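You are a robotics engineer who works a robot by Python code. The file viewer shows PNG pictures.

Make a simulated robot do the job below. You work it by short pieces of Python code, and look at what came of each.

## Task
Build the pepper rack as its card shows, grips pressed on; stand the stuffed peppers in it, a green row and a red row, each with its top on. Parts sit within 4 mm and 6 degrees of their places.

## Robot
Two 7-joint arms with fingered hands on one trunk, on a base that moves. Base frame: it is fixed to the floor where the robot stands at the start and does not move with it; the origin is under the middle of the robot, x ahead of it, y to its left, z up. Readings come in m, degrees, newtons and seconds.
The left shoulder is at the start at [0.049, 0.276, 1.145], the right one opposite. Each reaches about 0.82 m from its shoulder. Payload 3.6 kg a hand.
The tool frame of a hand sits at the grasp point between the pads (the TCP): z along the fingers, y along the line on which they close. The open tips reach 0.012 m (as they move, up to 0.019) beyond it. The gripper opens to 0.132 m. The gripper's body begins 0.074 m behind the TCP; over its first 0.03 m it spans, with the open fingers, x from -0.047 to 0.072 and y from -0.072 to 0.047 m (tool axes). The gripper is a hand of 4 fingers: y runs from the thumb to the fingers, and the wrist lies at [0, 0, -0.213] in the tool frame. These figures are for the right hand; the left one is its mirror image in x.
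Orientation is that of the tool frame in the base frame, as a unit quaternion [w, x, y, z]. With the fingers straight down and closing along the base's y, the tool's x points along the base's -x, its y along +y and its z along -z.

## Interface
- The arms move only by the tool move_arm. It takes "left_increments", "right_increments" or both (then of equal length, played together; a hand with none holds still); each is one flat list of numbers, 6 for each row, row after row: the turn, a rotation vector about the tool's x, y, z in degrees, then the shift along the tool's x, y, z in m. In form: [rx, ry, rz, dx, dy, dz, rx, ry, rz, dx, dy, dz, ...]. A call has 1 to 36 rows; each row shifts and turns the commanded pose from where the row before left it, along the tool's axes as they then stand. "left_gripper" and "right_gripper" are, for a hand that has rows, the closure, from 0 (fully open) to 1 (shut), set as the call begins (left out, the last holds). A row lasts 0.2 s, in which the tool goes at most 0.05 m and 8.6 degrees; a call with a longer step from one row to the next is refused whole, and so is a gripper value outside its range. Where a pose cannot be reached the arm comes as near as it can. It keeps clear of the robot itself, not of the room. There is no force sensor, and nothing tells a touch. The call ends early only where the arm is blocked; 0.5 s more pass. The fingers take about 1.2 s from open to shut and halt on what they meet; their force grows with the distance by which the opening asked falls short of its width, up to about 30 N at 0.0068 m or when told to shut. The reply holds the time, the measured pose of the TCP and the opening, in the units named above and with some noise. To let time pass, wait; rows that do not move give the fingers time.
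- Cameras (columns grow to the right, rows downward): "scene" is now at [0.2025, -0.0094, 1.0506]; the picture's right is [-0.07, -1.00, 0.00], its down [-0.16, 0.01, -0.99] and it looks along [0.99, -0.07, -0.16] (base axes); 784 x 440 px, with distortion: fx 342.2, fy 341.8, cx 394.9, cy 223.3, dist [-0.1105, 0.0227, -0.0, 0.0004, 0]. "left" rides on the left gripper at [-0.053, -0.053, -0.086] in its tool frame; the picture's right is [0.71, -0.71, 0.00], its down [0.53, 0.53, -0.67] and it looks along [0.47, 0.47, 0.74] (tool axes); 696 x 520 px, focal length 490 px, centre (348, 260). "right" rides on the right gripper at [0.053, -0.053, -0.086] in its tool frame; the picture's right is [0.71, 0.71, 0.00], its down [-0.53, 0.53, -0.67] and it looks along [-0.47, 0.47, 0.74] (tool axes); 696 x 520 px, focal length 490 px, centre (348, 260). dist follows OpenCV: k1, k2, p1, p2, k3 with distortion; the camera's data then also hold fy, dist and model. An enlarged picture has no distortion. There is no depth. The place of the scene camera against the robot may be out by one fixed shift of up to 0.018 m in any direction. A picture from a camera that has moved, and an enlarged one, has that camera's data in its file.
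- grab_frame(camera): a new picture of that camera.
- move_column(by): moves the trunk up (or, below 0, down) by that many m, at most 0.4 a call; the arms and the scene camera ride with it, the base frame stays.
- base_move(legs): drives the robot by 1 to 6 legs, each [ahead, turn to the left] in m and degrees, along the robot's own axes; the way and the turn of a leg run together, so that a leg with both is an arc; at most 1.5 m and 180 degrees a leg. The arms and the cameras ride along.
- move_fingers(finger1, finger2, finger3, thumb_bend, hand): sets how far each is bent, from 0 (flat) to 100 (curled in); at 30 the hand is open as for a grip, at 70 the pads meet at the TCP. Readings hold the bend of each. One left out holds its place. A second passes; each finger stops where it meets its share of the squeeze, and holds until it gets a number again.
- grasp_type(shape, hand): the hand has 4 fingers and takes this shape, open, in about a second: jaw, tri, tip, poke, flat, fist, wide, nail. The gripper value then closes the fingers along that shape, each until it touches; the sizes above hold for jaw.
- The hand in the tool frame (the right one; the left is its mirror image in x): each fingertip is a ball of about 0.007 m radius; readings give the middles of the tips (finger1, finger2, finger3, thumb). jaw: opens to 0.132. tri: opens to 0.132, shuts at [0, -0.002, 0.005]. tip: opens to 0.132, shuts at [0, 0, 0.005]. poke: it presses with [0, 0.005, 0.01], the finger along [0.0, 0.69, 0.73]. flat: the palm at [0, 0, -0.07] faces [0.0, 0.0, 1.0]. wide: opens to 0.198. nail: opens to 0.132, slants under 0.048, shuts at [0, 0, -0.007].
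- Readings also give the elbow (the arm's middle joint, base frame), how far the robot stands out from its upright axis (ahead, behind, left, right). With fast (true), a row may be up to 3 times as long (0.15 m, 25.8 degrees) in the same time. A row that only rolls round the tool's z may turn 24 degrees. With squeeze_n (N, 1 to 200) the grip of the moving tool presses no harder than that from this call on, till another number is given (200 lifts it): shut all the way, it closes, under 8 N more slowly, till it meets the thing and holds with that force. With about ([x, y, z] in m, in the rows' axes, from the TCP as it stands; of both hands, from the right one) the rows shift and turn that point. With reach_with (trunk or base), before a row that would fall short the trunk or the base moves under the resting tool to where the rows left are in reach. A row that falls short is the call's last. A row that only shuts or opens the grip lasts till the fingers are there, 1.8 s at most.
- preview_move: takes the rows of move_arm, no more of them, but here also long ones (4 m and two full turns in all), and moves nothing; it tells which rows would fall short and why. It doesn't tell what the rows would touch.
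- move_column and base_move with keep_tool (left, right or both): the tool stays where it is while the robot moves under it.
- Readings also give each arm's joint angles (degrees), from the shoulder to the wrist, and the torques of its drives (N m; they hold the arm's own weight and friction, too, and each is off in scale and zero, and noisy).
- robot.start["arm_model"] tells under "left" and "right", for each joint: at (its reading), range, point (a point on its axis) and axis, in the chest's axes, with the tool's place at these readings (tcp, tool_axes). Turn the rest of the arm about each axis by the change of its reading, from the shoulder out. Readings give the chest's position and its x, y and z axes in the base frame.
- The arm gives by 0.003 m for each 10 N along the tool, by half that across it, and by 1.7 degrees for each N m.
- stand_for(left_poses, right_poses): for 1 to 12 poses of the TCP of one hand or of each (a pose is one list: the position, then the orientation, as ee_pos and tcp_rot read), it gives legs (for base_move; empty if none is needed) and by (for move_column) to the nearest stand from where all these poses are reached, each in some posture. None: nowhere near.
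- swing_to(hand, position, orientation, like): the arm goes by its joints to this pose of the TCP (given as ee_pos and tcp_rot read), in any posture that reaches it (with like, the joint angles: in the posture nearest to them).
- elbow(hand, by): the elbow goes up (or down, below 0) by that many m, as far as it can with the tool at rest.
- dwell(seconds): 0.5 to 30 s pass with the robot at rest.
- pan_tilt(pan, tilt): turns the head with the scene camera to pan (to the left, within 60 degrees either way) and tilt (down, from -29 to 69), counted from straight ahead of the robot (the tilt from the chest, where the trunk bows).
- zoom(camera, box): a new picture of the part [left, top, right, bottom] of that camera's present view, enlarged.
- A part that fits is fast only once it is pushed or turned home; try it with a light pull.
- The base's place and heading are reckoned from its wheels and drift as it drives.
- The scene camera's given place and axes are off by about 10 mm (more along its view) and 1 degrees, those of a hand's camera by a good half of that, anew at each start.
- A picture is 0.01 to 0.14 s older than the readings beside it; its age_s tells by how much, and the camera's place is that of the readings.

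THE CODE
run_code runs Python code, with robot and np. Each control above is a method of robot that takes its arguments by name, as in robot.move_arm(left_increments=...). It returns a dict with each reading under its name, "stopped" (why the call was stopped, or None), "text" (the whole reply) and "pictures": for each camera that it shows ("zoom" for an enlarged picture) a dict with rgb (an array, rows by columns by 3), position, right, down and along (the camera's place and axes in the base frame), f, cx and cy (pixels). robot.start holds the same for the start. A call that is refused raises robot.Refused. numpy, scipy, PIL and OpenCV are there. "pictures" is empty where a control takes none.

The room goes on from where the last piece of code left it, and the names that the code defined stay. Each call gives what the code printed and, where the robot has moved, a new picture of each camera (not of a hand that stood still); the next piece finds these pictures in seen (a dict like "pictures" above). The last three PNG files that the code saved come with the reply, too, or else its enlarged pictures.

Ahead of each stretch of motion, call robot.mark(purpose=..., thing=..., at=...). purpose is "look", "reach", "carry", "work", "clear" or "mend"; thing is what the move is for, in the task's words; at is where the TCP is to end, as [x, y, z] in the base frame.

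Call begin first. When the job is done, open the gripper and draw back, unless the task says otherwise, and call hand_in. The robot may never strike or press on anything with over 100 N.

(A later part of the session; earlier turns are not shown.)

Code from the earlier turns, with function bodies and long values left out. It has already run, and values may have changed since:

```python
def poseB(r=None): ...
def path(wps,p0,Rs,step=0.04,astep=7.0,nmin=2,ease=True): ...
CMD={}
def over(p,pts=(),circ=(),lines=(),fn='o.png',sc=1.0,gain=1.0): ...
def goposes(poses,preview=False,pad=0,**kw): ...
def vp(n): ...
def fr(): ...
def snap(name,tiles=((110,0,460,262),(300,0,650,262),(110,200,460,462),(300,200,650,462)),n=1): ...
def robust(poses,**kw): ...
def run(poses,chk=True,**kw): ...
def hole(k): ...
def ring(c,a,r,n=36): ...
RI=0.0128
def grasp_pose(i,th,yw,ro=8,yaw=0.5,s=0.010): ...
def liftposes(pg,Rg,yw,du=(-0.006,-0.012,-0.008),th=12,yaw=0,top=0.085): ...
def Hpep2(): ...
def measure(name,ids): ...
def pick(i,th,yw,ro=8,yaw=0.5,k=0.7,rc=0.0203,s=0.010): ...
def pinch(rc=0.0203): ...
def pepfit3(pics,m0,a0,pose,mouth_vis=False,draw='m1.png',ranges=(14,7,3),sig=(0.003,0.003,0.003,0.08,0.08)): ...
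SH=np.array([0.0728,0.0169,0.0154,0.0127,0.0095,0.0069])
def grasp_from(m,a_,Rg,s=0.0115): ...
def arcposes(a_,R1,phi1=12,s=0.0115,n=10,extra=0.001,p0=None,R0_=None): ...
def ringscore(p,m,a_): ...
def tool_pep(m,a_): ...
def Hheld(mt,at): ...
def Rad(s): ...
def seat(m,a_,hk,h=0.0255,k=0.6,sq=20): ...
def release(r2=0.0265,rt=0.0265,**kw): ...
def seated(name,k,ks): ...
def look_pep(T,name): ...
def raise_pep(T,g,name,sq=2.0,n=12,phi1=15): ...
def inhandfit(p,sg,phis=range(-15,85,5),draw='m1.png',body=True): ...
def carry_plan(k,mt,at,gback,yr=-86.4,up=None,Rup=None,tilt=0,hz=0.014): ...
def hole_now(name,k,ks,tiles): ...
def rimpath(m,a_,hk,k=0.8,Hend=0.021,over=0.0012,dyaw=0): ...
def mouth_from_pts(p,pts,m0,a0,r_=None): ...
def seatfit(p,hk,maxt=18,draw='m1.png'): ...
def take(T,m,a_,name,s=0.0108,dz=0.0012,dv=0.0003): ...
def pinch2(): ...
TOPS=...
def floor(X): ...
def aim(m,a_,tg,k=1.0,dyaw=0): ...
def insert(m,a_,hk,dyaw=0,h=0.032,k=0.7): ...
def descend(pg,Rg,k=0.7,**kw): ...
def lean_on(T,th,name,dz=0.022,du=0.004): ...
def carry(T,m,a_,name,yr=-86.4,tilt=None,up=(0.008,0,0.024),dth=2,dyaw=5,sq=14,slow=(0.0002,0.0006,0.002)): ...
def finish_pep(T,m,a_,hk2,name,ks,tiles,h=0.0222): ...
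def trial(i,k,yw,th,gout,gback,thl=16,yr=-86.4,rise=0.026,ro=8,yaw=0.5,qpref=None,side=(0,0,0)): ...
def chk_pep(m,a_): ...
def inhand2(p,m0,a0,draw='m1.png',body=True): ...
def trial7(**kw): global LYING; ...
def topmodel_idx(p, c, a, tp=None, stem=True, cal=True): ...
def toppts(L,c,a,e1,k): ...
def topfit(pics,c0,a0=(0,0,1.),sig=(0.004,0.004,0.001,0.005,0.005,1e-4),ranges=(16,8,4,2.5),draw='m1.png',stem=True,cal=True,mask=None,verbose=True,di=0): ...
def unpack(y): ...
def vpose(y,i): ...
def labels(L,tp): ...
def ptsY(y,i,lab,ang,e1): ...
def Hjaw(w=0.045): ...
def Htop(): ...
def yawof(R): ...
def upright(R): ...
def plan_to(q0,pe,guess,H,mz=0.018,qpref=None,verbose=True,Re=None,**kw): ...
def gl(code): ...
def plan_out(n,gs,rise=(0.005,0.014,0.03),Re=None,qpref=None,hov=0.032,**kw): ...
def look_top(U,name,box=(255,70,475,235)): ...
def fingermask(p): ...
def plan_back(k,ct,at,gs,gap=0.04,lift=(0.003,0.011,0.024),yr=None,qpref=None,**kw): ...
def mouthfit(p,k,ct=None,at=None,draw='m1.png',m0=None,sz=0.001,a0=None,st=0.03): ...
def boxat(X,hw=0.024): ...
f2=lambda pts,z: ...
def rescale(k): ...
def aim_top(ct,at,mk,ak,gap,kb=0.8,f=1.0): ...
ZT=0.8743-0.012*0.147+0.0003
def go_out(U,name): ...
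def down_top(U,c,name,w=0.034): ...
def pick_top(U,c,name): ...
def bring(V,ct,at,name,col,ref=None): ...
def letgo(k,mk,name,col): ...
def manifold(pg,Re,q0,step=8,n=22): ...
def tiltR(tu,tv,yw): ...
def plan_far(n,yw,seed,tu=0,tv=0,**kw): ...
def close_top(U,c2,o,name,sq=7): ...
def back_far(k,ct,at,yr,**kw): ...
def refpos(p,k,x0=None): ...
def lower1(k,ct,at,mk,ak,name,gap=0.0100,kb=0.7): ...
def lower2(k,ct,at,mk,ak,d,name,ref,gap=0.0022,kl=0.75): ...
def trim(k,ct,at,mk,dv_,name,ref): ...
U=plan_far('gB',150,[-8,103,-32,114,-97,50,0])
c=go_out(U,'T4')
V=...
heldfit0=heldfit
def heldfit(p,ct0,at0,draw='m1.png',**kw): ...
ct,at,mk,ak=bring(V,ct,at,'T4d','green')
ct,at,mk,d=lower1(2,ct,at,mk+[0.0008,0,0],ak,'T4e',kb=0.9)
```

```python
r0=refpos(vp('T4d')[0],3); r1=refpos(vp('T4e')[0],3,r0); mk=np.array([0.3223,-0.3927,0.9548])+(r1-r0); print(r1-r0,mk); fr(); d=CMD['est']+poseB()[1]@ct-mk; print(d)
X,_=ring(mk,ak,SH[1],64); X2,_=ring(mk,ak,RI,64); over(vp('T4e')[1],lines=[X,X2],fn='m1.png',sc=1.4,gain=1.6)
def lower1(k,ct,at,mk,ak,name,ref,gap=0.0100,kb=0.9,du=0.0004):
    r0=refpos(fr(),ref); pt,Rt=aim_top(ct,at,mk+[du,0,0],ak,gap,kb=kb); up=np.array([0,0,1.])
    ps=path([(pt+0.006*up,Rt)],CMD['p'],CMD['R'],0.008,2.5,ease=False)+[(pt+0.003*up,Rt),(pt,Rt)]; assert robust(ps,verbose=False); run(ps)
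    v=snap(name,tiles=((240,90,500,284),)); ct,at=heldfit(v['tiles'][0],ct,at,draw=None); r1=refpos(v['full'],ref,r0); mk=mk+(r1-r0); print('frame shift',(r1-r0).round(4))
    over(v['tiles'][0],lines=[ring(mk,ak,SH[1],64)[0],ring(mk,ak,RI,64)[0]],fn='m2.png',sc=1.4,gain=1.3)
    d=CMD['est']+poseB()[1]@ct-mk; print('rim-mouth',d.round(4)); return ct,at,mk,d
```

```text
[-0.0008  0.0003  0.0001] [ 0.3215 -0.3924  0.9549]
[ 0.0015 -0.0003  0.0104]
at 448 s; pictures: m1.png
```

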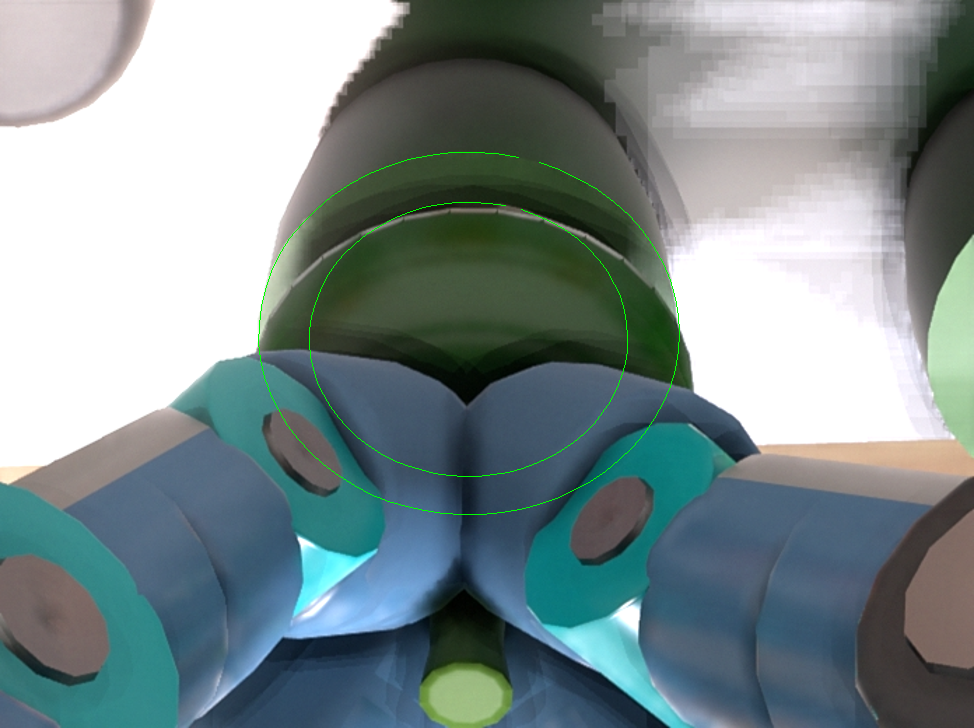

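```python
ct,at,mk,d=lower2(2,ct,at,mk,ak,d,'T4f',3,gap=0.0024,kl=0.65)
if np.hypot(*d[:2])<0.0015 and d[2]<0.0036: c4,a4=letgo(2,mk,'T4h','green')
```

```text
t 449.5 stopped None | tcp [ 0.3206 -0.3915  0.9868] rot vs R3 [   2.4     2.35 -134.8 ] open 0.0015 jaw
  q [-29.3, 103.9, -124.1, 111.5, 87.5, 58.4, -155.5] elbow [ 0.3735 -0.6457  1.3418] chest [-0.2119 -0.6837  1.2725] bend [70.0, 70.0, 69.0, 69.0]
  tips [[-0.0074, 0.0001, 0.0056], [0.0003, 0.006, 0.0049], [0.0077, 0.0002, 0.0052], [-0.0002, -0.0076, 0.0049]] tau [-4.66, 10.07, -4.45, -0.67, 0.21, -0.19, 0.02]
  err [-0.0019  0.0015  0.0021] [-0.09 -0.19  0.19]
held: rim [ 0.3213 -0.3925  0.9576] axis [-0.011 -0.009  1.   ] tilt 0.8 | tool rim [ 0.0014 -0.0011  0.0292] axis [-0.029  0.019 -0.999] pinch [ 0.0007 -0.0007  0.0055] n 59 med 0.26 sc 3.47
frame shift [-0.0005 -0.0011  0.0006]
rim-mouth [0.0003 0.001  0.0021]
t 450.9 stopped None | tcp [ 0.3207 -0.3918  0.9867] rot vs R3 [   2.4     2.35 -134.8 ] open 0.049 jaw
  q [-29.3, 104.0, -124.1, 111.5, 87.5, 58.3, -155.6] elbow [ 0.3735 -0.6457  1.3418] chest [-0.2118 -0.6837  1.2725] bend [55.0, 55.0, 55.0, 55.0]
  tips [[-0.0309, 0.0001, 0.0047], [0.0008, 0.0311, 0.0049], [0.0307, -0.0001, 0.0053], [0.0002, -0.0318, 0.0046]] tau [-5.22, 10.22, -4.76, -0.88, 0.15, -0.12, 0.1]
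  err [-0.0018  0.0012  0.002 ] [-0.09 -0.19  0.19]
top [ 0.3208 -0.3933  0.9547] axis [-0.007  0.002  1.   ] tilt 0.4 k 1.0 n 119 inl 104 med 0.49
rim-mouth [-0.0002  0.0001 -0.0008]
at 451 s; pictures: scene, left, m1.png
```

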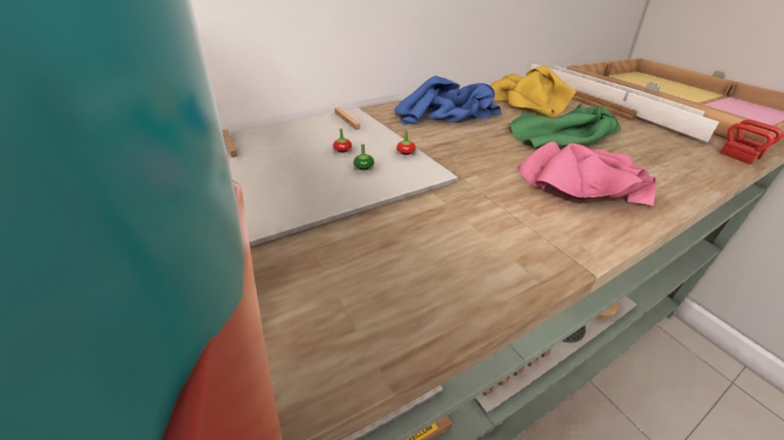

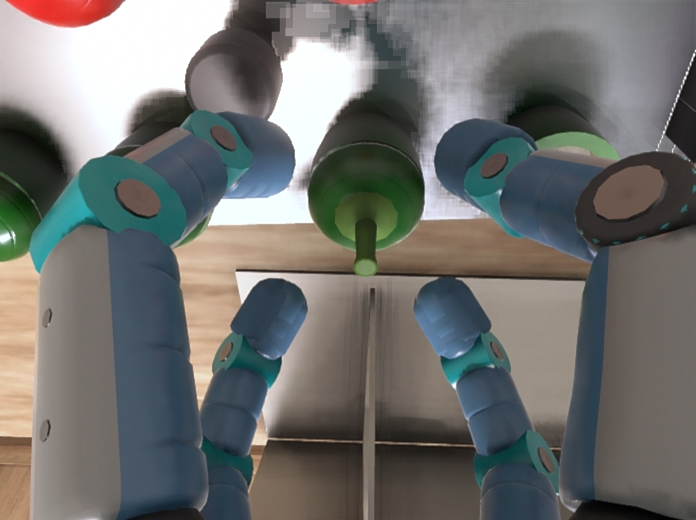

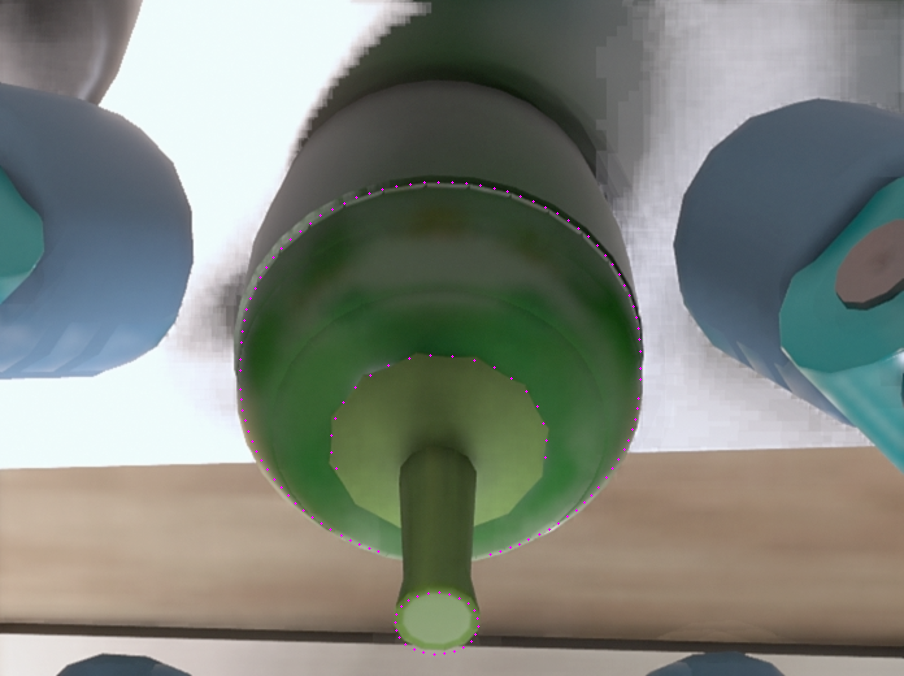

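```python
U=plan_far('rB',150,[5,95,-34,96,-90,62,0])
c=go_out(U,'T5')
```

```text
qe [  7.  92. -34.  94. -90.  63. -26.]
plan end [  7.  92. -34.  94. -89.  63. -26.] {'hor': 0.281, 'zc': 0.011, 'card': 0.084, 'hcard': 0.163, 'wall': 0.065, 'shelf': 0.053, 'mar': 22.711, 'tilt': 21.619, 'sv': 0.066, 'len': 0.628, 'err': 0.0, 'cost': 25.364}
  sim n 29 [  7.  88. -35.  91. -93.  62. -26.] mar 16 dq 13 err 0.0001 clr [0.075 0.053 0.053]
  sim n 29 [  7.  87. -35.  91. -94.  62. -26.] mar 16 dq 13 err 0.0001 clr [0.077 0.053 0.052]
  sim n 29 [  7.  88. -35.  92. -93.  62. -26.] mar 16 dq 14 err 0.0001 clr [0.072 0.053 0.053]
 ok True yaw 150.0 n 22 clr [0.014 0.028 0.053 0.039 0.053 0.067 0.084 0.082 0.075 0.068 0.061 0.057 0.053 0.05  0.048 0.048 0.05  0.053 0.055 0.027 0.015 0.014]
t 456.4 stopped None | tcp [ 0.3958 -0.9841  0.9365] rot vs R3 [ -0.12   0.18 150.03] open 0.0491 jaw
  q [0.9, 91.7, -24.3, 95.2, -90.5, 66.0, -26.0] elbow [ 0.3854 -0.7158  1.2675] chest [-0.2117 -0.6832  1.268 ] bend [55.0, 55.0, 55.0, 55.0]
  tips [[-0.0319, 0.0, 0.0054], [0.0008, 0.0311, 0.0049], [0.0325, -0.0002, 0.0051], [0.0002, -0.0318, 0.0046]] tau [5.5, 12.35, 5.47, -0.2, 0.08, -0.2, 0.07]
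  err [0.0008 0.0009 0.0035] [-0.15 -0.05  0.03]
top [ 0.3983 -0.9877  0.8726] axis [-0.    -0.002  1.   ] tilt 0.1 k 1.0 n 135 inl 120 med 0.4
use [ 0.3983 -0.9877  0.8727]
at 456 s; pictures: scene, left, m1.png
```

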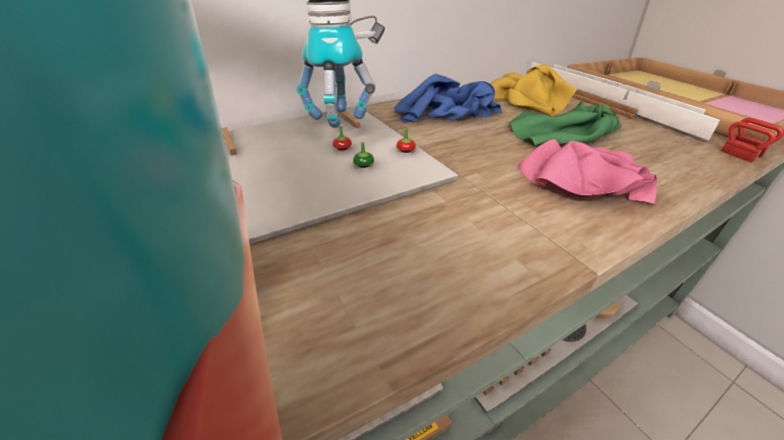

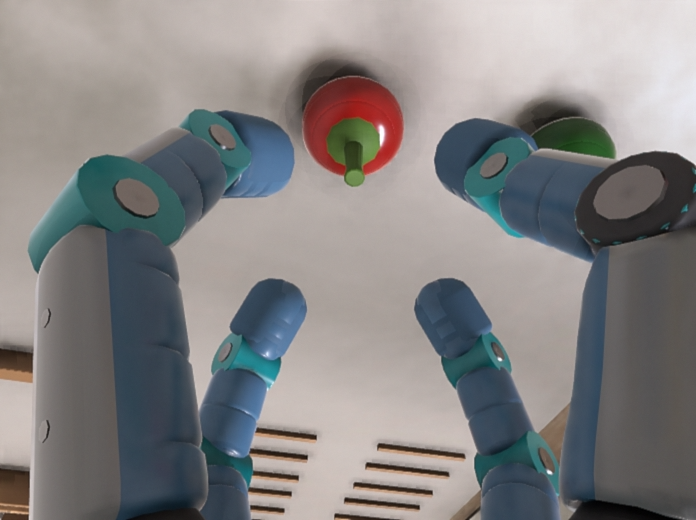

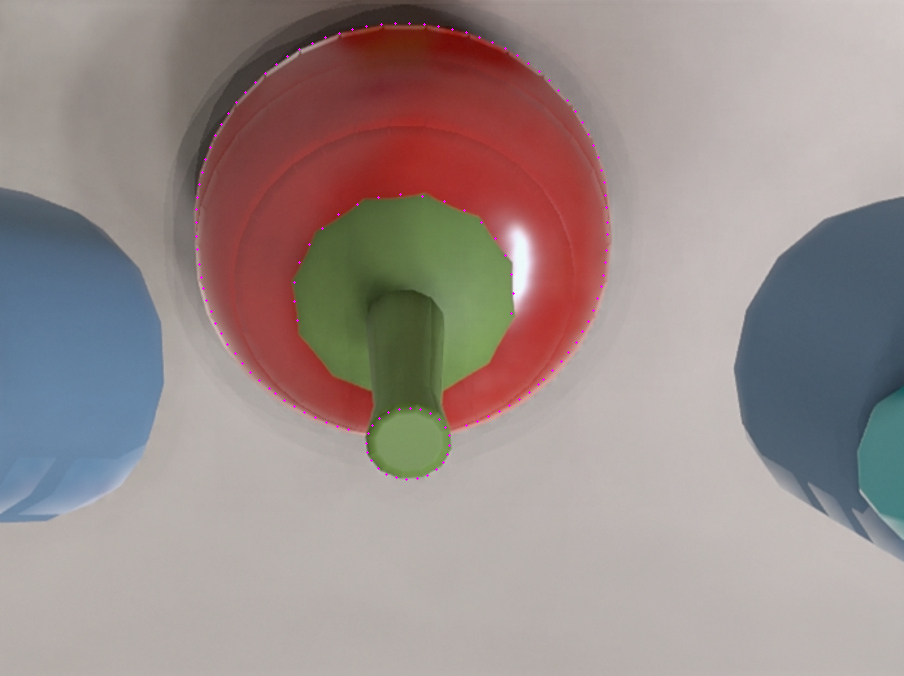

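```python
ct,at=pick_top(U,c,'T5')
if ct is not None: V=back_far(6,ct,at,-135)
TOPS['gA']=(0.324,-0.9927); TOPS['rA']=(0.337,-1.078)
```

```text
t 457.6 stopped None | tcp [ 0.3971 -0.9883  0.8994] rot vs R3 [ -0.09   0.33 150.03] open 0.0337 jaw
  q [3.3, 85.9, -27.5, 91.1, -95.1, 65.4, -27.0] elbow [ 0.3843 -0.7237  1.2358] chest [-0.2118 -0.6834  1.268 ] bend [61.0, 61.0, 62.0, 60.0]
  tips [[-0.0217, 0.0007, 0.0043], [-0.0005, 0.0213, 0.0041], [0.021, -0.0006, 0.0046], [0.0002, -0.0215, 0.0051]] tau [6.44, 12.36, 5.15, -0.04, 0.07, -0.2, 0.1]
  err [-0.0001  0.0005 -0.    ] [-0.26 -0.    0.03]
top [ 0.3981 -0.987   0.873 ] axis [ 0.002 -0.011  1.   ] tilt 0.6 k 1.0 n 101 inl 89 med 0.41
stem in tool [-0.0001  0.0015  0.0038]
t 458.9 stopped None | tcp [ 0.3986 -0.9882  0.903 ] rot vs R3 [ -0.24   0.36 150.03] open 0.0001 jaw
  q [3.3, 86.2, -27.3, 91.2, -94.8, 65.5, -27.1] elbow [ 0.3814 -0.7207  1.2379] chest [-0.212  -0.6831  1.268 ] bend [68.0, 68.0, 68.0, 70.0]
  tips [[-0.0098, -0.0007, 0.0073], [-0.0004, 0.008, 0.0072], [0.0081, -0.0001, 0.0071], [0.0001, -0.0074, 0.0054]] tau [5.94, 11.64, 4.97, -0.03, 0.18, -0.13, 0.05]
  err [ 0.0009 -0.0002  0.0027] [-0.31 -0.1   0.03]
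held: rim [ 0.398  -0.9877  0.8733] axis [ 0.004 -0.013  1.   ] tilt 0.8 | tool rim [0.0007 0.0003 0.0291] axis [-0.014 -0.013 -1.   ] pinch [ 0.0003 -0.      0.0055] n 63 med 0.26 sc 3.41
plan end [ -43.  106. -111.   99.   77.   62. -139.] {'hor': 0.354, 'zc': 0.013, 'card': 0.078, 'hcard': 0.265, 'wall': 0.041, 'shelf': 0.07, 'mar': 23.207, 'tilt': 17.599, 'sv': 0.05, 'len': 0.628, 'err': 0.0, 'cost': 23.487}
  sim n 28 [ -41.  103. -108.   98.   79.   58. -140.] mar 23 dq 11 err 0.0001 clr [0.07  0.039 0.07 ]
  sim n 28 [ -48.  103. -100.   98.   79.   57. -140.] mar 16 dq 14 err 0.0001 clr [0.07  0.039 0.071]
  sim n 28 [ -35.  103. -116.   98.   80.   60. -140.] mar 26 dq 11 err 0.0001 clr [0.07  0.039 0.07 ]
 ok True yaw -135 n 21 clr [0.016 0.026 0.032 0.032 0.031 0.031 0.033 0.035 0.038 0.041 0.032 0.043 0.056 0.049 0.065 0.05  0.026 0.026 0.019 0.023 0.025]
at 459 s; pictures: scene, left, m2.png, m1.png
```

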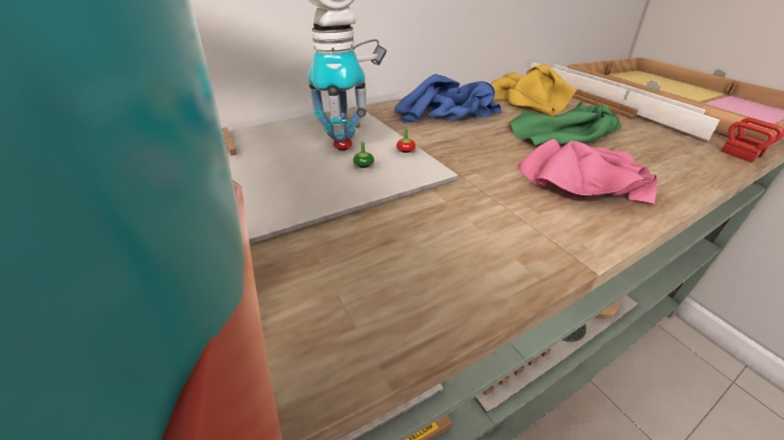

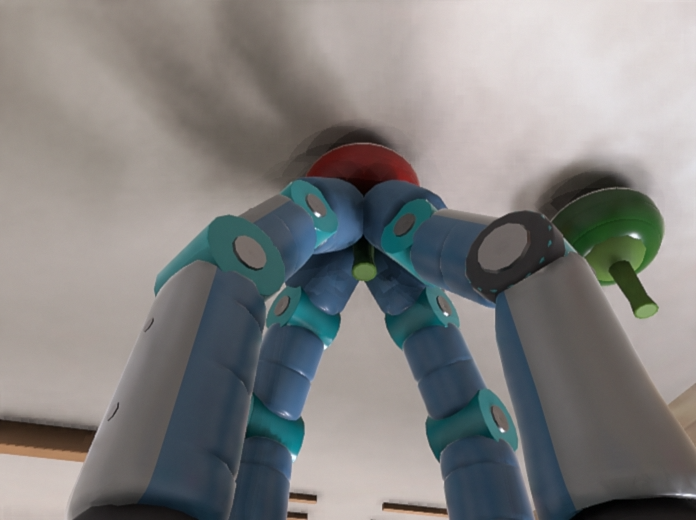

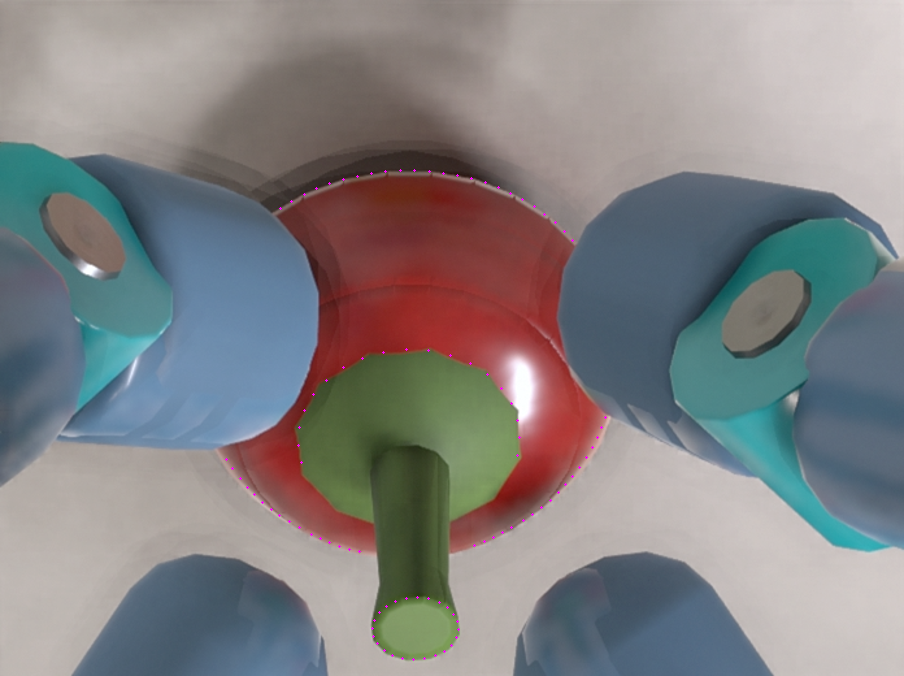

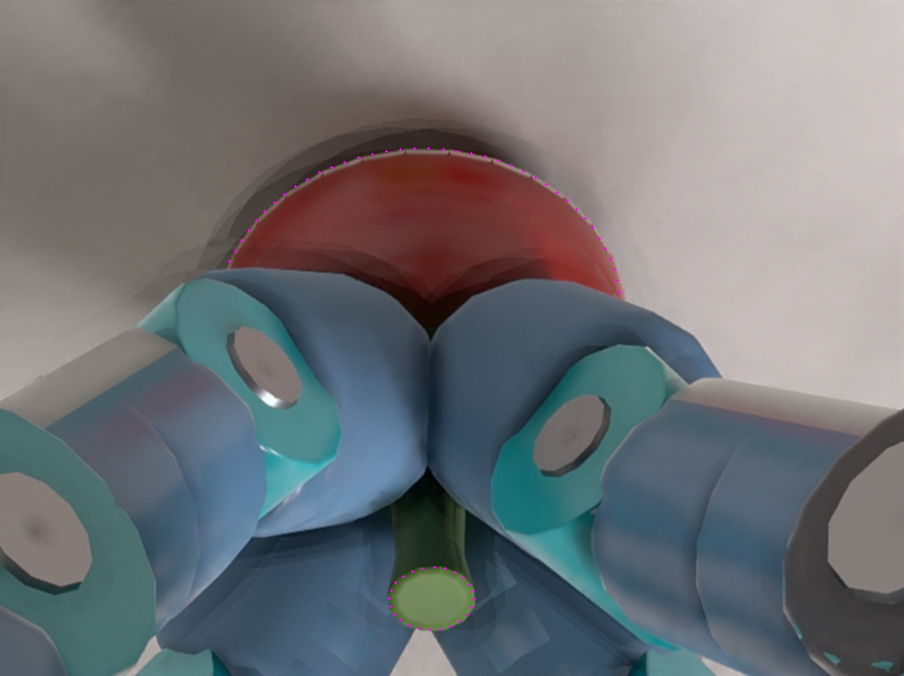

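```python
c_,a,inl,x=topfit([vp('T5c')[0]],[0.324,-0.9927,ZT],sig=(0.005,0.005,0.001,0.002,0.002,1e-5),ranges=(30,16,8,4),draw=None)
V['ps']=[(CMD['p']+[0,0,z],CMD['R']) for z in (0.0001,0.0006)]+V['ps']
ct,at,mk,ak=bring(V,ct,at,'T5d','red')
assert np.hypot(*(mk-hole(6))[:2])<0.004
ct,at,mk,d=lower1(6,ct,at,mk,ak,'T5e',7)
```

```text
top [ 0.3239 -0.9928  0.873 ] axis [ 0.003 -0.001  1.   ] tilt 0.2 k 1.0 n 109 inl 85 med 0.61
t 464.6 stopped None | tcp [ 0.3853 -0.3859  1.021 ] rot vs R3 [   1.55   -0.45 -134.57] open 0.0027 jaw
  q [-35.6, 106.9, -120.3, 99.5, 77.0, 64.5, -139.3] elbow [ 0.3694 -0.6473  1.3522] chest [-0.2118 -0.683   1.268 ] bend [70.0, 70.0, 70.0, 69.0]
  tips [[-0.0068, -0.0005, 0.0053], [0.0006, 0.0072, 0.0053], [0.0074, 0.0001, 0.0052], [0.0003, -0.0074, 0.0051]] tau [-5.64, 10.28, -5.08, -1.25, 0.14, -0.16, 0.03]
  err [-0.0029  0.0011  0.0024] [ 0.07 -0.15  0.43]
held: rim [ 0.3858 -0.387   0.9929] axis [-0.048  0.024  0.999] tilt 3.1 | tool rim [ 0.0005 -0.0008  0.0286] axis [-0.     0.037 -0.999] pinch [0.0005 0.     0.0055] n 66 med 0.32 sc 2.92
mouth 6 [ 0.3866 -0.3871  0.9544] vs [-0.0014  0.0002  0.0192] axis [-0.002 -0.017 -1.   ] tilt 1.0 n 76 med 0.17 sd [0.0002 0.     0.0004 0.0151 0.0095]
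t 466.1 stopped None | tcp [ 0.3883 -0.3857  0.9927] rot vs R3 [  -1.24    2.03 -134.81] open 0.0017 jaw
  q [-33.4, 104.6, -118.1, 96.5, 74.7, 59.6, -135.9] elbow [ 0.3723 -0.6468  1.3414] chest [-0.2118 -0.6829  1.268 ] bend [70.0, 70.0, 70.0, 69.0]
  tips [[-0.0068, -0.0005, 0.0053], [0.0006, 0.0072, 0.0053], [0.0074, 0.0001, 0.0052], [0.0003, -0.0074, 0.0051]] tau [-5.1, 11.34, -4.85, -1.32, 0.11, -0.22, 0.07]
  err [-0.0022  0.0017  0.0022] [ 0.16 -0.22  0.2 ]
held: rim [ 0.3881 -0.387   0.9629] axis [0.017 0.017 1.   ] tilt 1.4 | tool rim [ 0.0007 -0.0007  0.0288] axis [-0.019  0.032 -0.999] pinch [0.0003 0.     0.0055] n 60 med 0.2 sc 3.47
frame shift [ 0.0006 -0.0003  0.0006]
rim-mouth [0.0008 0.0004 0.0079]
at 466 s; pictures: scene, left, m1.png, m2.png
```

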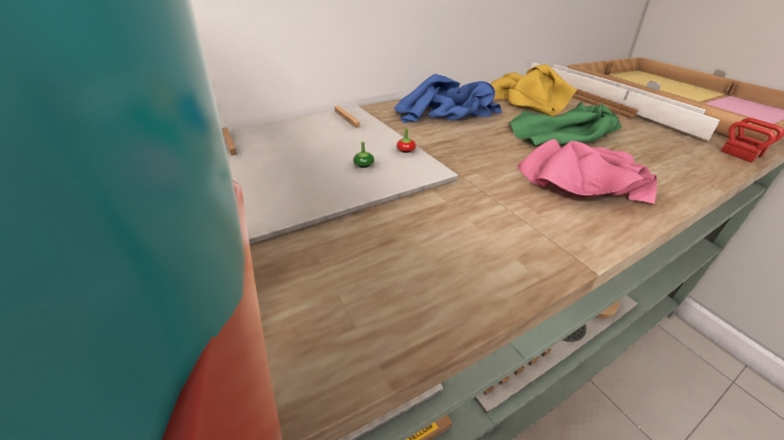

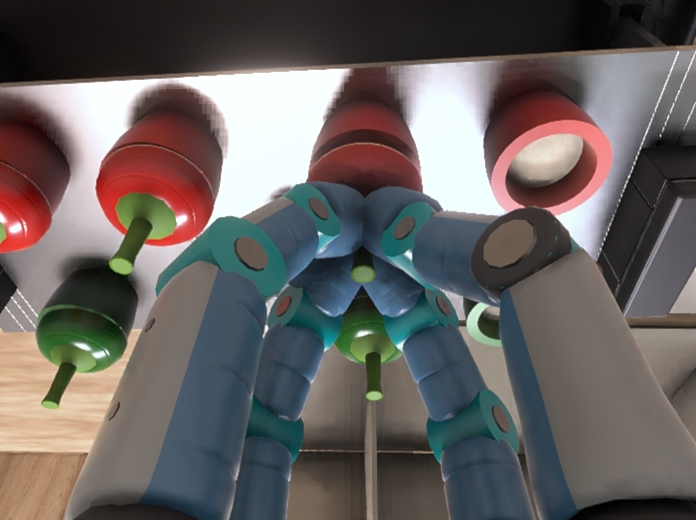

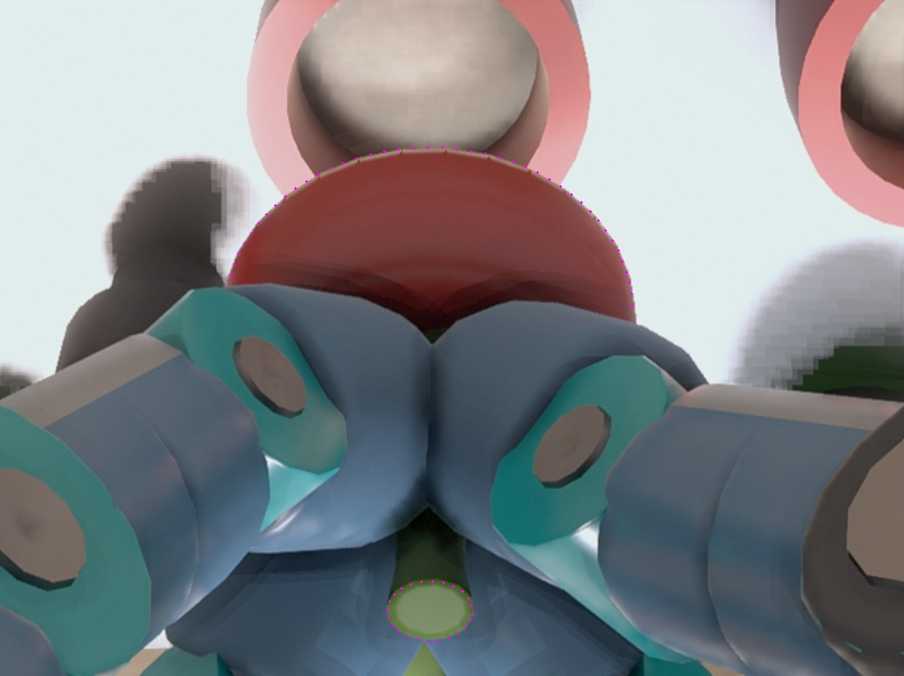

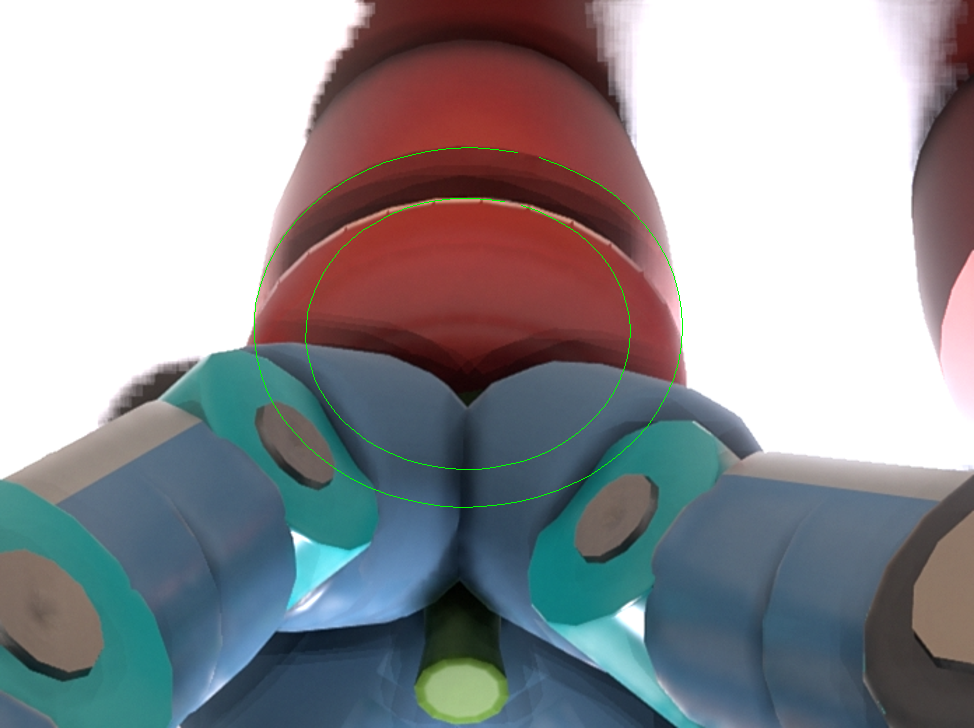

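```python
ct,at,mk,d=lower2(6,ct,at,mk,ak,d,'T5f',7,gap=0.0024,kl=0.4)
if np.hypot(*d[:2])<0.0015 and d[2]<0.0036: c4,a4=letgo(6,mk,'T5h','red')
```

```text
t 467.2 stopped None | tcp [ 0.3895 -0.3871  0.9852] rot vs R3 [  -1.24    2.03 -134.81] open 0.0018 jaw
  q [-33.1, 104.0, -117.7, 96.0, 75.0, 59.0, -135.7] elbow [ 0.3746 -0.6447  1.3377] chest [-0.2118 -0.6829  1.268 ] bend [69.0, 69.0, 69.0, 69.0]
  tips [[-0.0068, -0.0005, 0.0053], [0.0, 0.007, 0.0057], [0.0075, 0.0001, 0.0059], [0.0001, -0.0082, 0.005]] tau [-5.0, 11.3, -4.81, -1.68, 0.03, -0.13, 0.07]
  err [-0.0007  0.0004  0.0002] [ 0.16 -0.22  0.2 ]
held: rim [ 0.3887 -0.387   0.9565] axis [0.013 0.012 1.   ] tilt 1.0 | tool rim [ 0.0006 -0.0007  0.0289] axis [-0.012  0.031 -0.999] pinch [0.0003 0.     0.0055] n 60 med 0.2 sc 2.94
frame shift [-0.0003  0.0002 -0.0003]
rim-mouth [0.0017 0.0001 0.0017]
at 467 s; pictures: scene, left, m1.png
```

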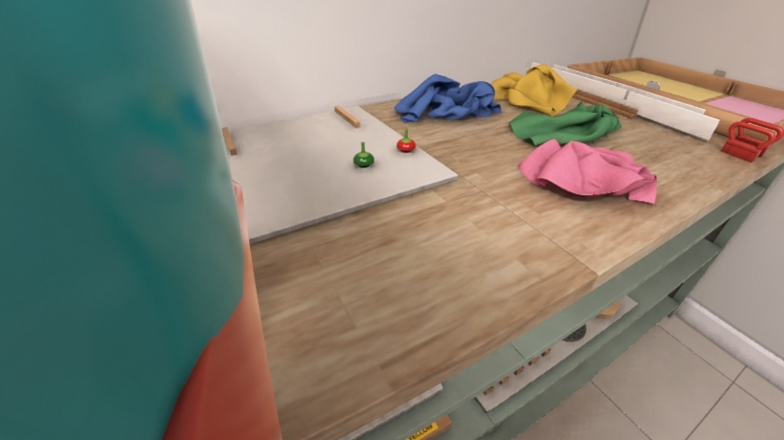

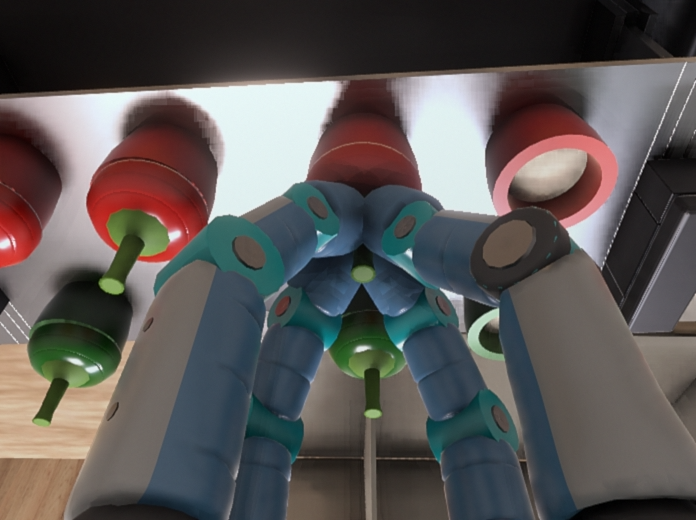

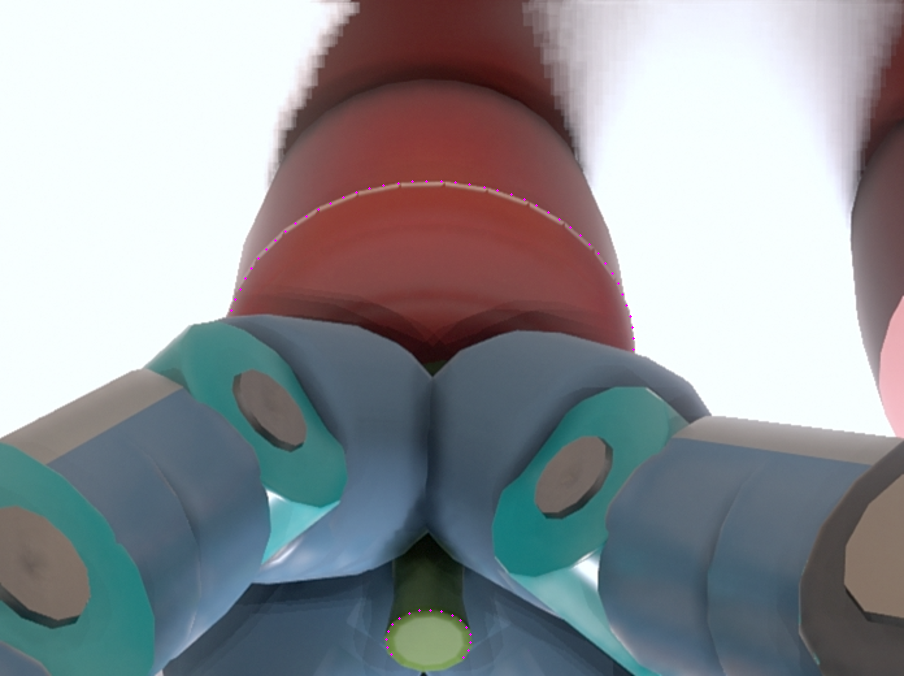

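```python
c4,a4=letgo(6,mk,'T5h','red')
U=plan_far('gA',150,[8,90,-34,107,-98,67,0])
```

```text
t 468.6 stopped None | tcp [ 0.3897 -0.3871  0.9855] rot vs R3 [  -1.24    2.03 -134.81] open 0.0488 jaw
  q [-33.1, 104.0, -117.8, 96.0, 75.0, 59.0, -135.7] elbow [ 0.3746 -0.6447  1.3377] chest [-0.2118 -0.6829  1.268 ] bend [55.0, 55.0, 55.0, 55.0]
  tips [[-0.0319, 0.0001, 0.006], [0.0004, 0.0308, 0.0065], [0.0321, -0.0002, 0.0058], [-0.0003, -0.0317, 0.0051]] tau [-5.41, 10.82, -4.8, -1.51, 0.09, -0.09, 0.05]
  err [-0.0005  0.0004  0.0005] [ 0.16 -0.22  0.2 ]
top [ 0.3888 -0.3869  0.9546] axis [0.01 0.01 1.  ] tilt 0.8 k 1.0 n 127 inl 110 med 0.53
rim-mouth [ 0.0019  0.0002 -0.0001]
qe [ 10.  89. -34. 106. -98.  67. -11.]
plan end [ 10.  89. -33. 106. -98.  67. -11.] {'hor': 0.278, 'zc': 0.011, 'card': 0.081, 'hcard': 0.222, 'wall': 0.056, 'shelf': 0.066, 'mar': 26.362, 'tilt': 22.777, 'sv': 0.069, 'len': 0.643, 'err': 0.0, 'cost': 26.164}
  sim n 29 [   9.   85.  -35.  103. -102.   66.  -11.] mar 26 dq 13 err 0.0 clr [0.07  0.048 0.066]
  sim n 29 [   9.   84.  -34.  103. -102.   66.  -11.] mar 27 dq 13 err 0.0 clr [0.072 0.048 0.065]
  sim n 29 [  10.   85.  -35.  103. -101.   66.  -11.] mar 25 dq 13 err 0.0 clr [0.068 0.048 0.066]
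 ok True yaw 150.0 n 22 clr [0.015 0.035 0.052 0.04  0.06  0.079 0.077 0.07  0.063 0.051 0.052 0.049 0.046 0.045 0.045 0.047 0.049 0.053 0.056 0.025 0.015 0.014]
at 469 s; pictures: scene, left, m1.png
```

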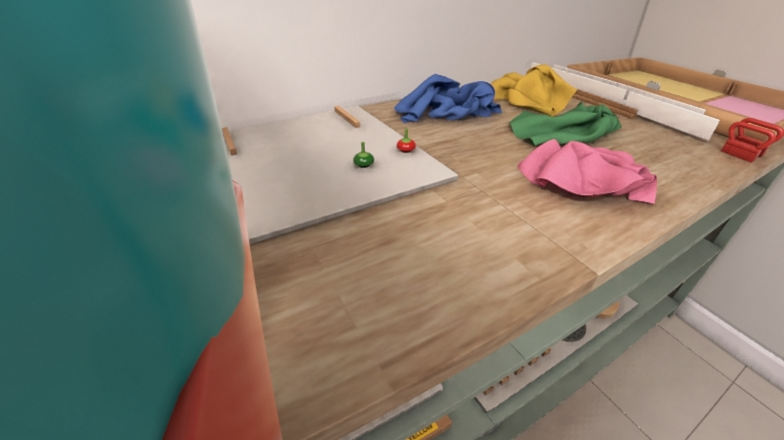

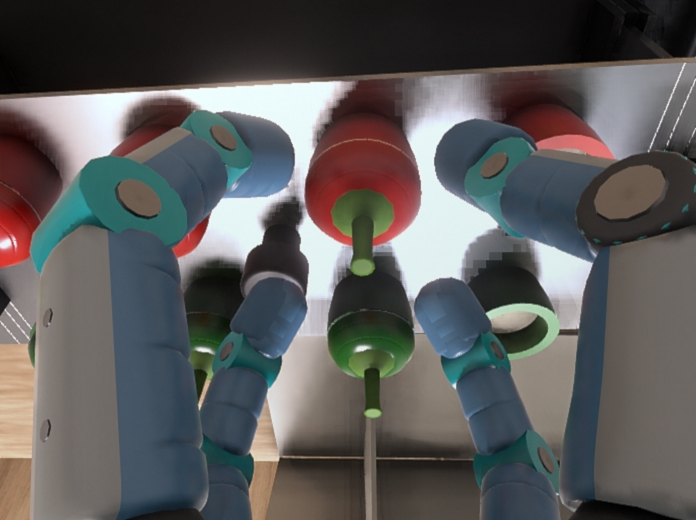

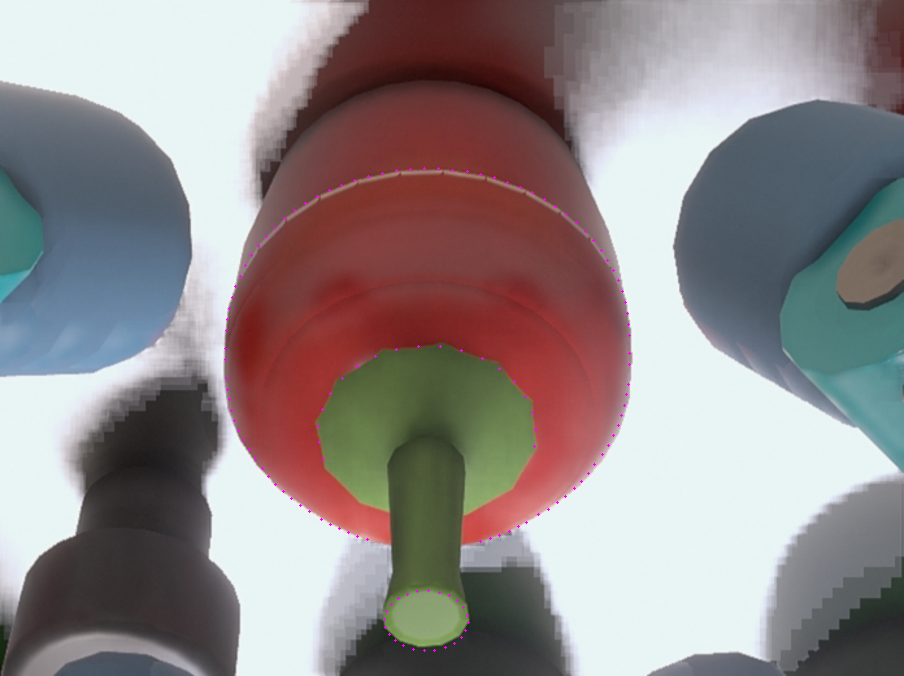

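```python
c=go_out(U,'T6'); ct,at=pick_top(U,c,'T6')
if ct is not None: V=back_far(3,ct,at,-130)
```

```text
t 474.0 stopped None | tcp [ 0.3231 -0.9903  0.937 ] rot vs R3 [ -0.37  -0.24 150.26] open 0.0489 jaw
  q [3.4, 87.9, -23.7, 107.4, -98.8, 71.0, -10.7] elbow [ 0.3814 -0.7245  1.2511] chest [-0.2117 -0.6844  1.2704] bend [55.0, 55.0, 55.0, 55.0]
  tips [[-0.0319, 0.0001, 0.006], [-0.0004, 0.0321, 0.0058], [0.0321, -0.0002, 0.0058], [-0.0003, -0.0317, 0.0051]] tau [6.41, 10.92, 5.39, 0.24, 0.1, -0.12, 0.06]
  err [-0.0009  0.0024  0.004 ] [ 0.1  -0.31  0.26]
top [ 0.3246 -0.9936  0.8725] axis [ 0.    -0.004  1.   ] tilt 0.2 k 1.0 n 135 inl 122 med 0.4
use [ 0.3247 -0.9937  0.8727]
t 475.1 stopped None | tcp [ 0.3255 -0.9943  0.902 ] rot vs R3 [ -0.37  -0.24 150.26] open 0.0343 jaw
  q [4.7, 82.8, -27.0, 103.3, -103.1, 69.9, -12.1] elbow [ 0.3782 -0.7274  1.2197] chest [-0.2116 -0.6845  1.2704] bend [60.0, 60.0, 60.0, 59.0]
  tips [[-0.0233, 0.0001, 0.0046], [0.0004, 0.0236, 0.0056], [0.0232, -0.0003, 0.005], [0.0001, -0.0235, 0.0054]] tau [6.08, 10.85, 5.16, 0.67, 0.02, -0.17, 0.11]
  err [0.0009 0.0012 0.0028] [ 0.1  -0.31  0.26]
top [ 0.3247 -0.9928  0.8725] axis [ 0.002 -0.011  1.   ] tilt 0.7 k 1.0 n 105 inl 94 med 0.38
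stem in tool [0.0012 0.0005 0.0063]
t 476.4 stopped None | tcp [ 0.3256 -0.9925  0.9024] rot vs R3 [ -0.37  -0.24 150.15] open 0.0045 jaw
  q [4.6, 82.8, -27.0, 103.5, -103.2, 69.8, -12.0] elbow [ 0.3782 -0.7274  1.2197] chest [-0.2117 -0.6845  1.2704] bend [68.0, 68.0, 68.0, 68.0]
  tips [[-0.011, 0.0003, 0.0051], [0.0, 0.0084, 0.0053], [0.0089, -0.0004, 0.0064], [-0.0005, -0.0094, 0.0048]] tau [6.51, 10.95, 5.02, 0.36, 0.12, -0.15, 0.08]
  err [0.0018 0.0023 0.0041] [ 0.1  -0.31  0.15]
held: rim [ 0.3247 -0.9929  0.873 ] axis [ 0. -0.  1.] tilt 0.0 | tool rim [ 0.001  -0.0006  0.0295] axis [-0.004  0.004 -1.   ] pinch [ 0.0009 -0.0005  0.0055] n 59 med 0.48 sc 3.03
plan end [ -16.  117. -132.  119.   77.   51. -145.] {'hor': 0.348, 'zc': 0.011, 'card': 0.071, 'hcard': 0.208, 'wall': 0.108, 'shelf': 0.044, 'mar': 14.792, 'tilt': 21.999, 'sv': 0.054, 'len': 0.578, 'err': 0.0, 'cost': 24.445}
  sim n 32 [ -15.  112. -130.  117.   84.   50. -148.] mar 16 dq 13 err 0.0001 clr [0.064 0.096 0.045]
  sim n 32 [ -13.  111. -131.  117.   84.   50. -149.] mar 15 dq 11 err 0.0001 clr [0.07  0.096 0.043]
  sim n 32 [ -16.  113. -130.  118.   83.   50. -148.] mar 16 dq 17 err 0.0001 clr [0.058 0.096 0.047]
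 ok True yaw -130 n 25 clr [0.013 0.019 0.025 0.029 0.031 0.031 0.032 0.034 0.035 0.037 0.039 0.042 0.044 0.047 0.05  0.054 0.058 0.064 0.07  0.077 0.069 0.041 0.018 0.024
 0.018]
at 476 s; pictures: scene, left, m2.png, m1.png
```

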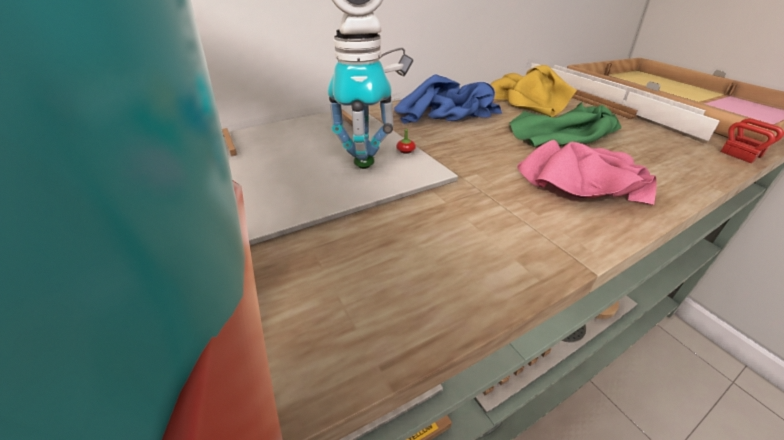

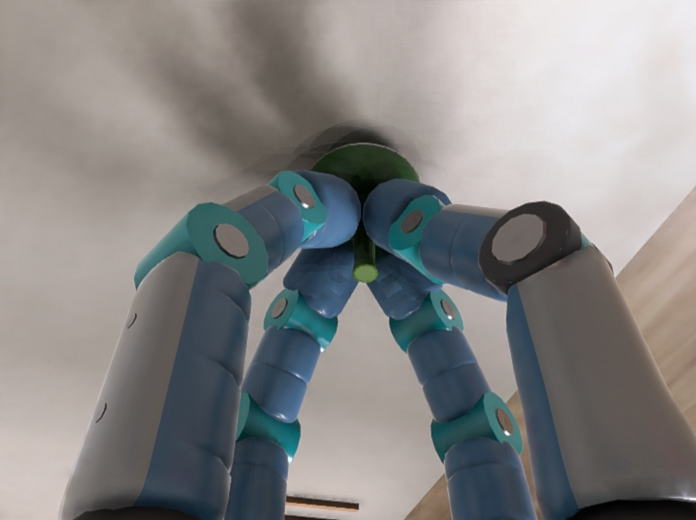

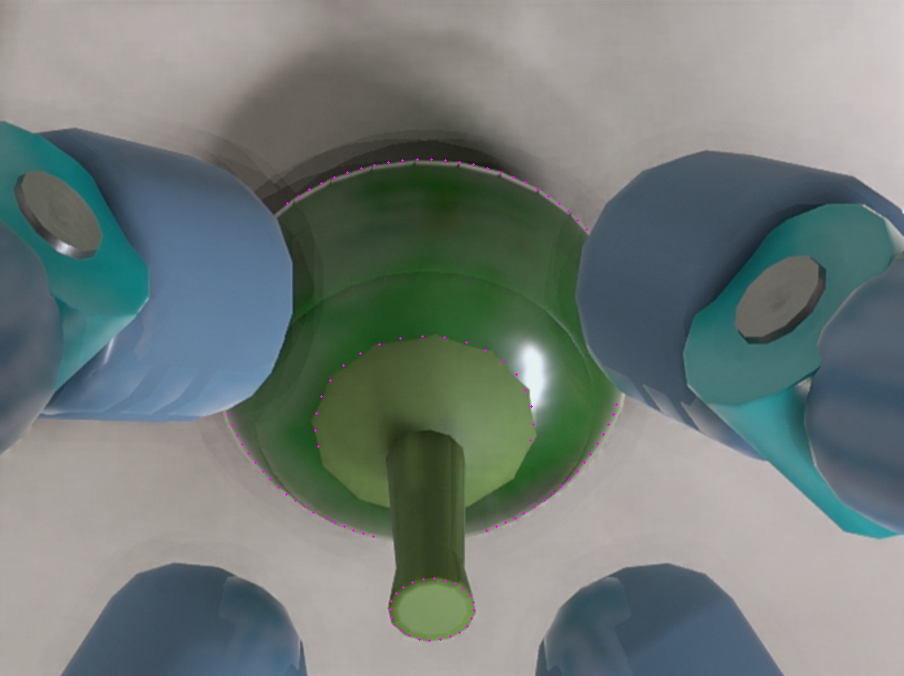

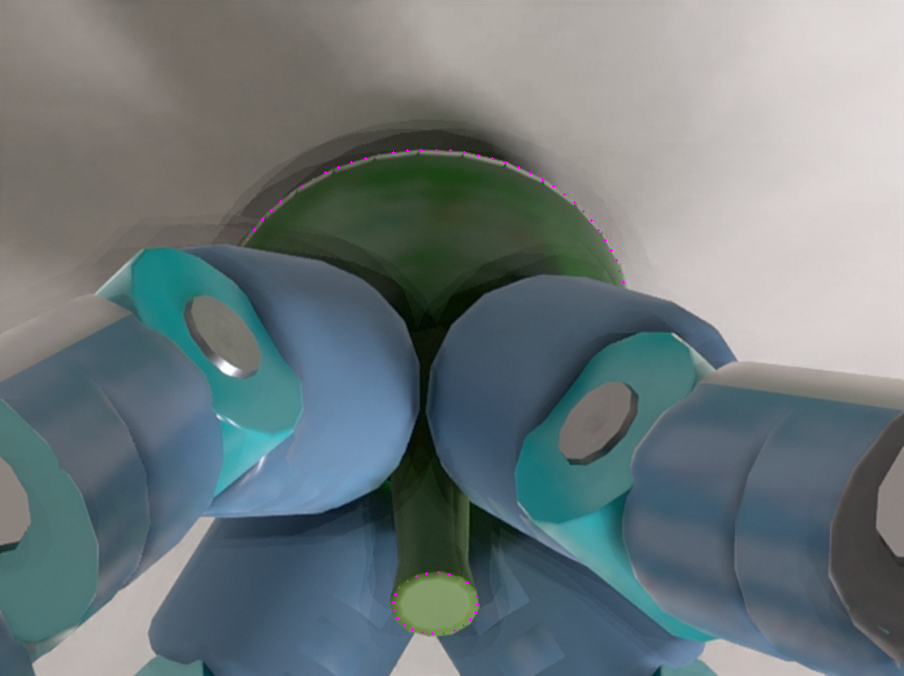

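```python
goposes([(CMD['p'],CMD['R'])],left_gripper=1.0,squeeze_n=9)
v=snap('T6c2',tiles=((240,100,500,294),)); ct,at=heldfit(v['tiles'][0],ct,at)
V=back_far(3,ct,at,-130)
```

```text
t 477.0 stopped None | tcp [ 0.3246 -0.9929  0.9012] rot vs R3 [ -0.37  -0.24 150.15] open 0.0011 jaw
  q [4.6, 82.9, -27.0, 103.5, -103.1, 69.9, -12.0] elbow [ 0.3782 -0.7274  1.2197] chest [-0.2119 -0.6843  1.2704] bend [69.0, 70.0, 70.0, 69.0]
  tips [[-0.0093, -0.0005, 0.0052], [-0.0006, 0.0064, 0.0056], [0.0055, 0.0002, 0.0068], [0.0, -0.0078, 0.0053]] tau [6.28, 10.57, 4.68, 0.17, 0.02, -0.16, 0.05]
  err [0.0008 0.0018 0.0029] [ 0.1  -0.31  0.15]
held: rim [ 0.3245 -0.9945  0.8712] axis [0.002 0.023 1.   ] tilt 1.3 | tool rim [ 0.0001 -0.0012  0.0309] axis [ 0.006  0.025 -1.   ] pinch [ 0.0003 -0.0006  0.0055] n 66 med 0.49 sc 2.79
plan end [ -14.  118. -133.  118.   75.   50. -143.] {'hor': 0.347, 'zc': 0.011, 'card': 0.071, 'hcard': 0.206, 'wall': 0.109, 'shelf': 0.043, 'mar': 13.971, 'tilt': 21.67, 'sv': 0.054, 'len': 0.578, 'err': 0.0, 'cost': 24.179}
  sim n 32 [ -13.  113. -131.  117.   81.   49. -146.] mar 15 dq 13 err 0.0001 clr [0.064 0.097 0.043]
  sim n 32 [ -12.  112. -132.  117.   82.   49. -146.] mar 14 dq 11 err 0.0001 clr [0.07  0.097 0.041]
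  sim n 32 [ -14.  113. -131.  117.   80.   49. -146.] mar 16 dq 16 err 0.0001 clr [0.058 0.097 0.045]
 ok True yaw -130 n 25 clr [0.013 0.019 0.025 0.029 0.031 0.031 0.033 0.034 0.036 0.038 0.04  0.042 0.045 0.047 0.051 0.054 0.059 0.064 0.07  0.077 0.069 0.04  0.018 0.025
 0.019]
at 477 s; pictures: scene, left, m1.png
```

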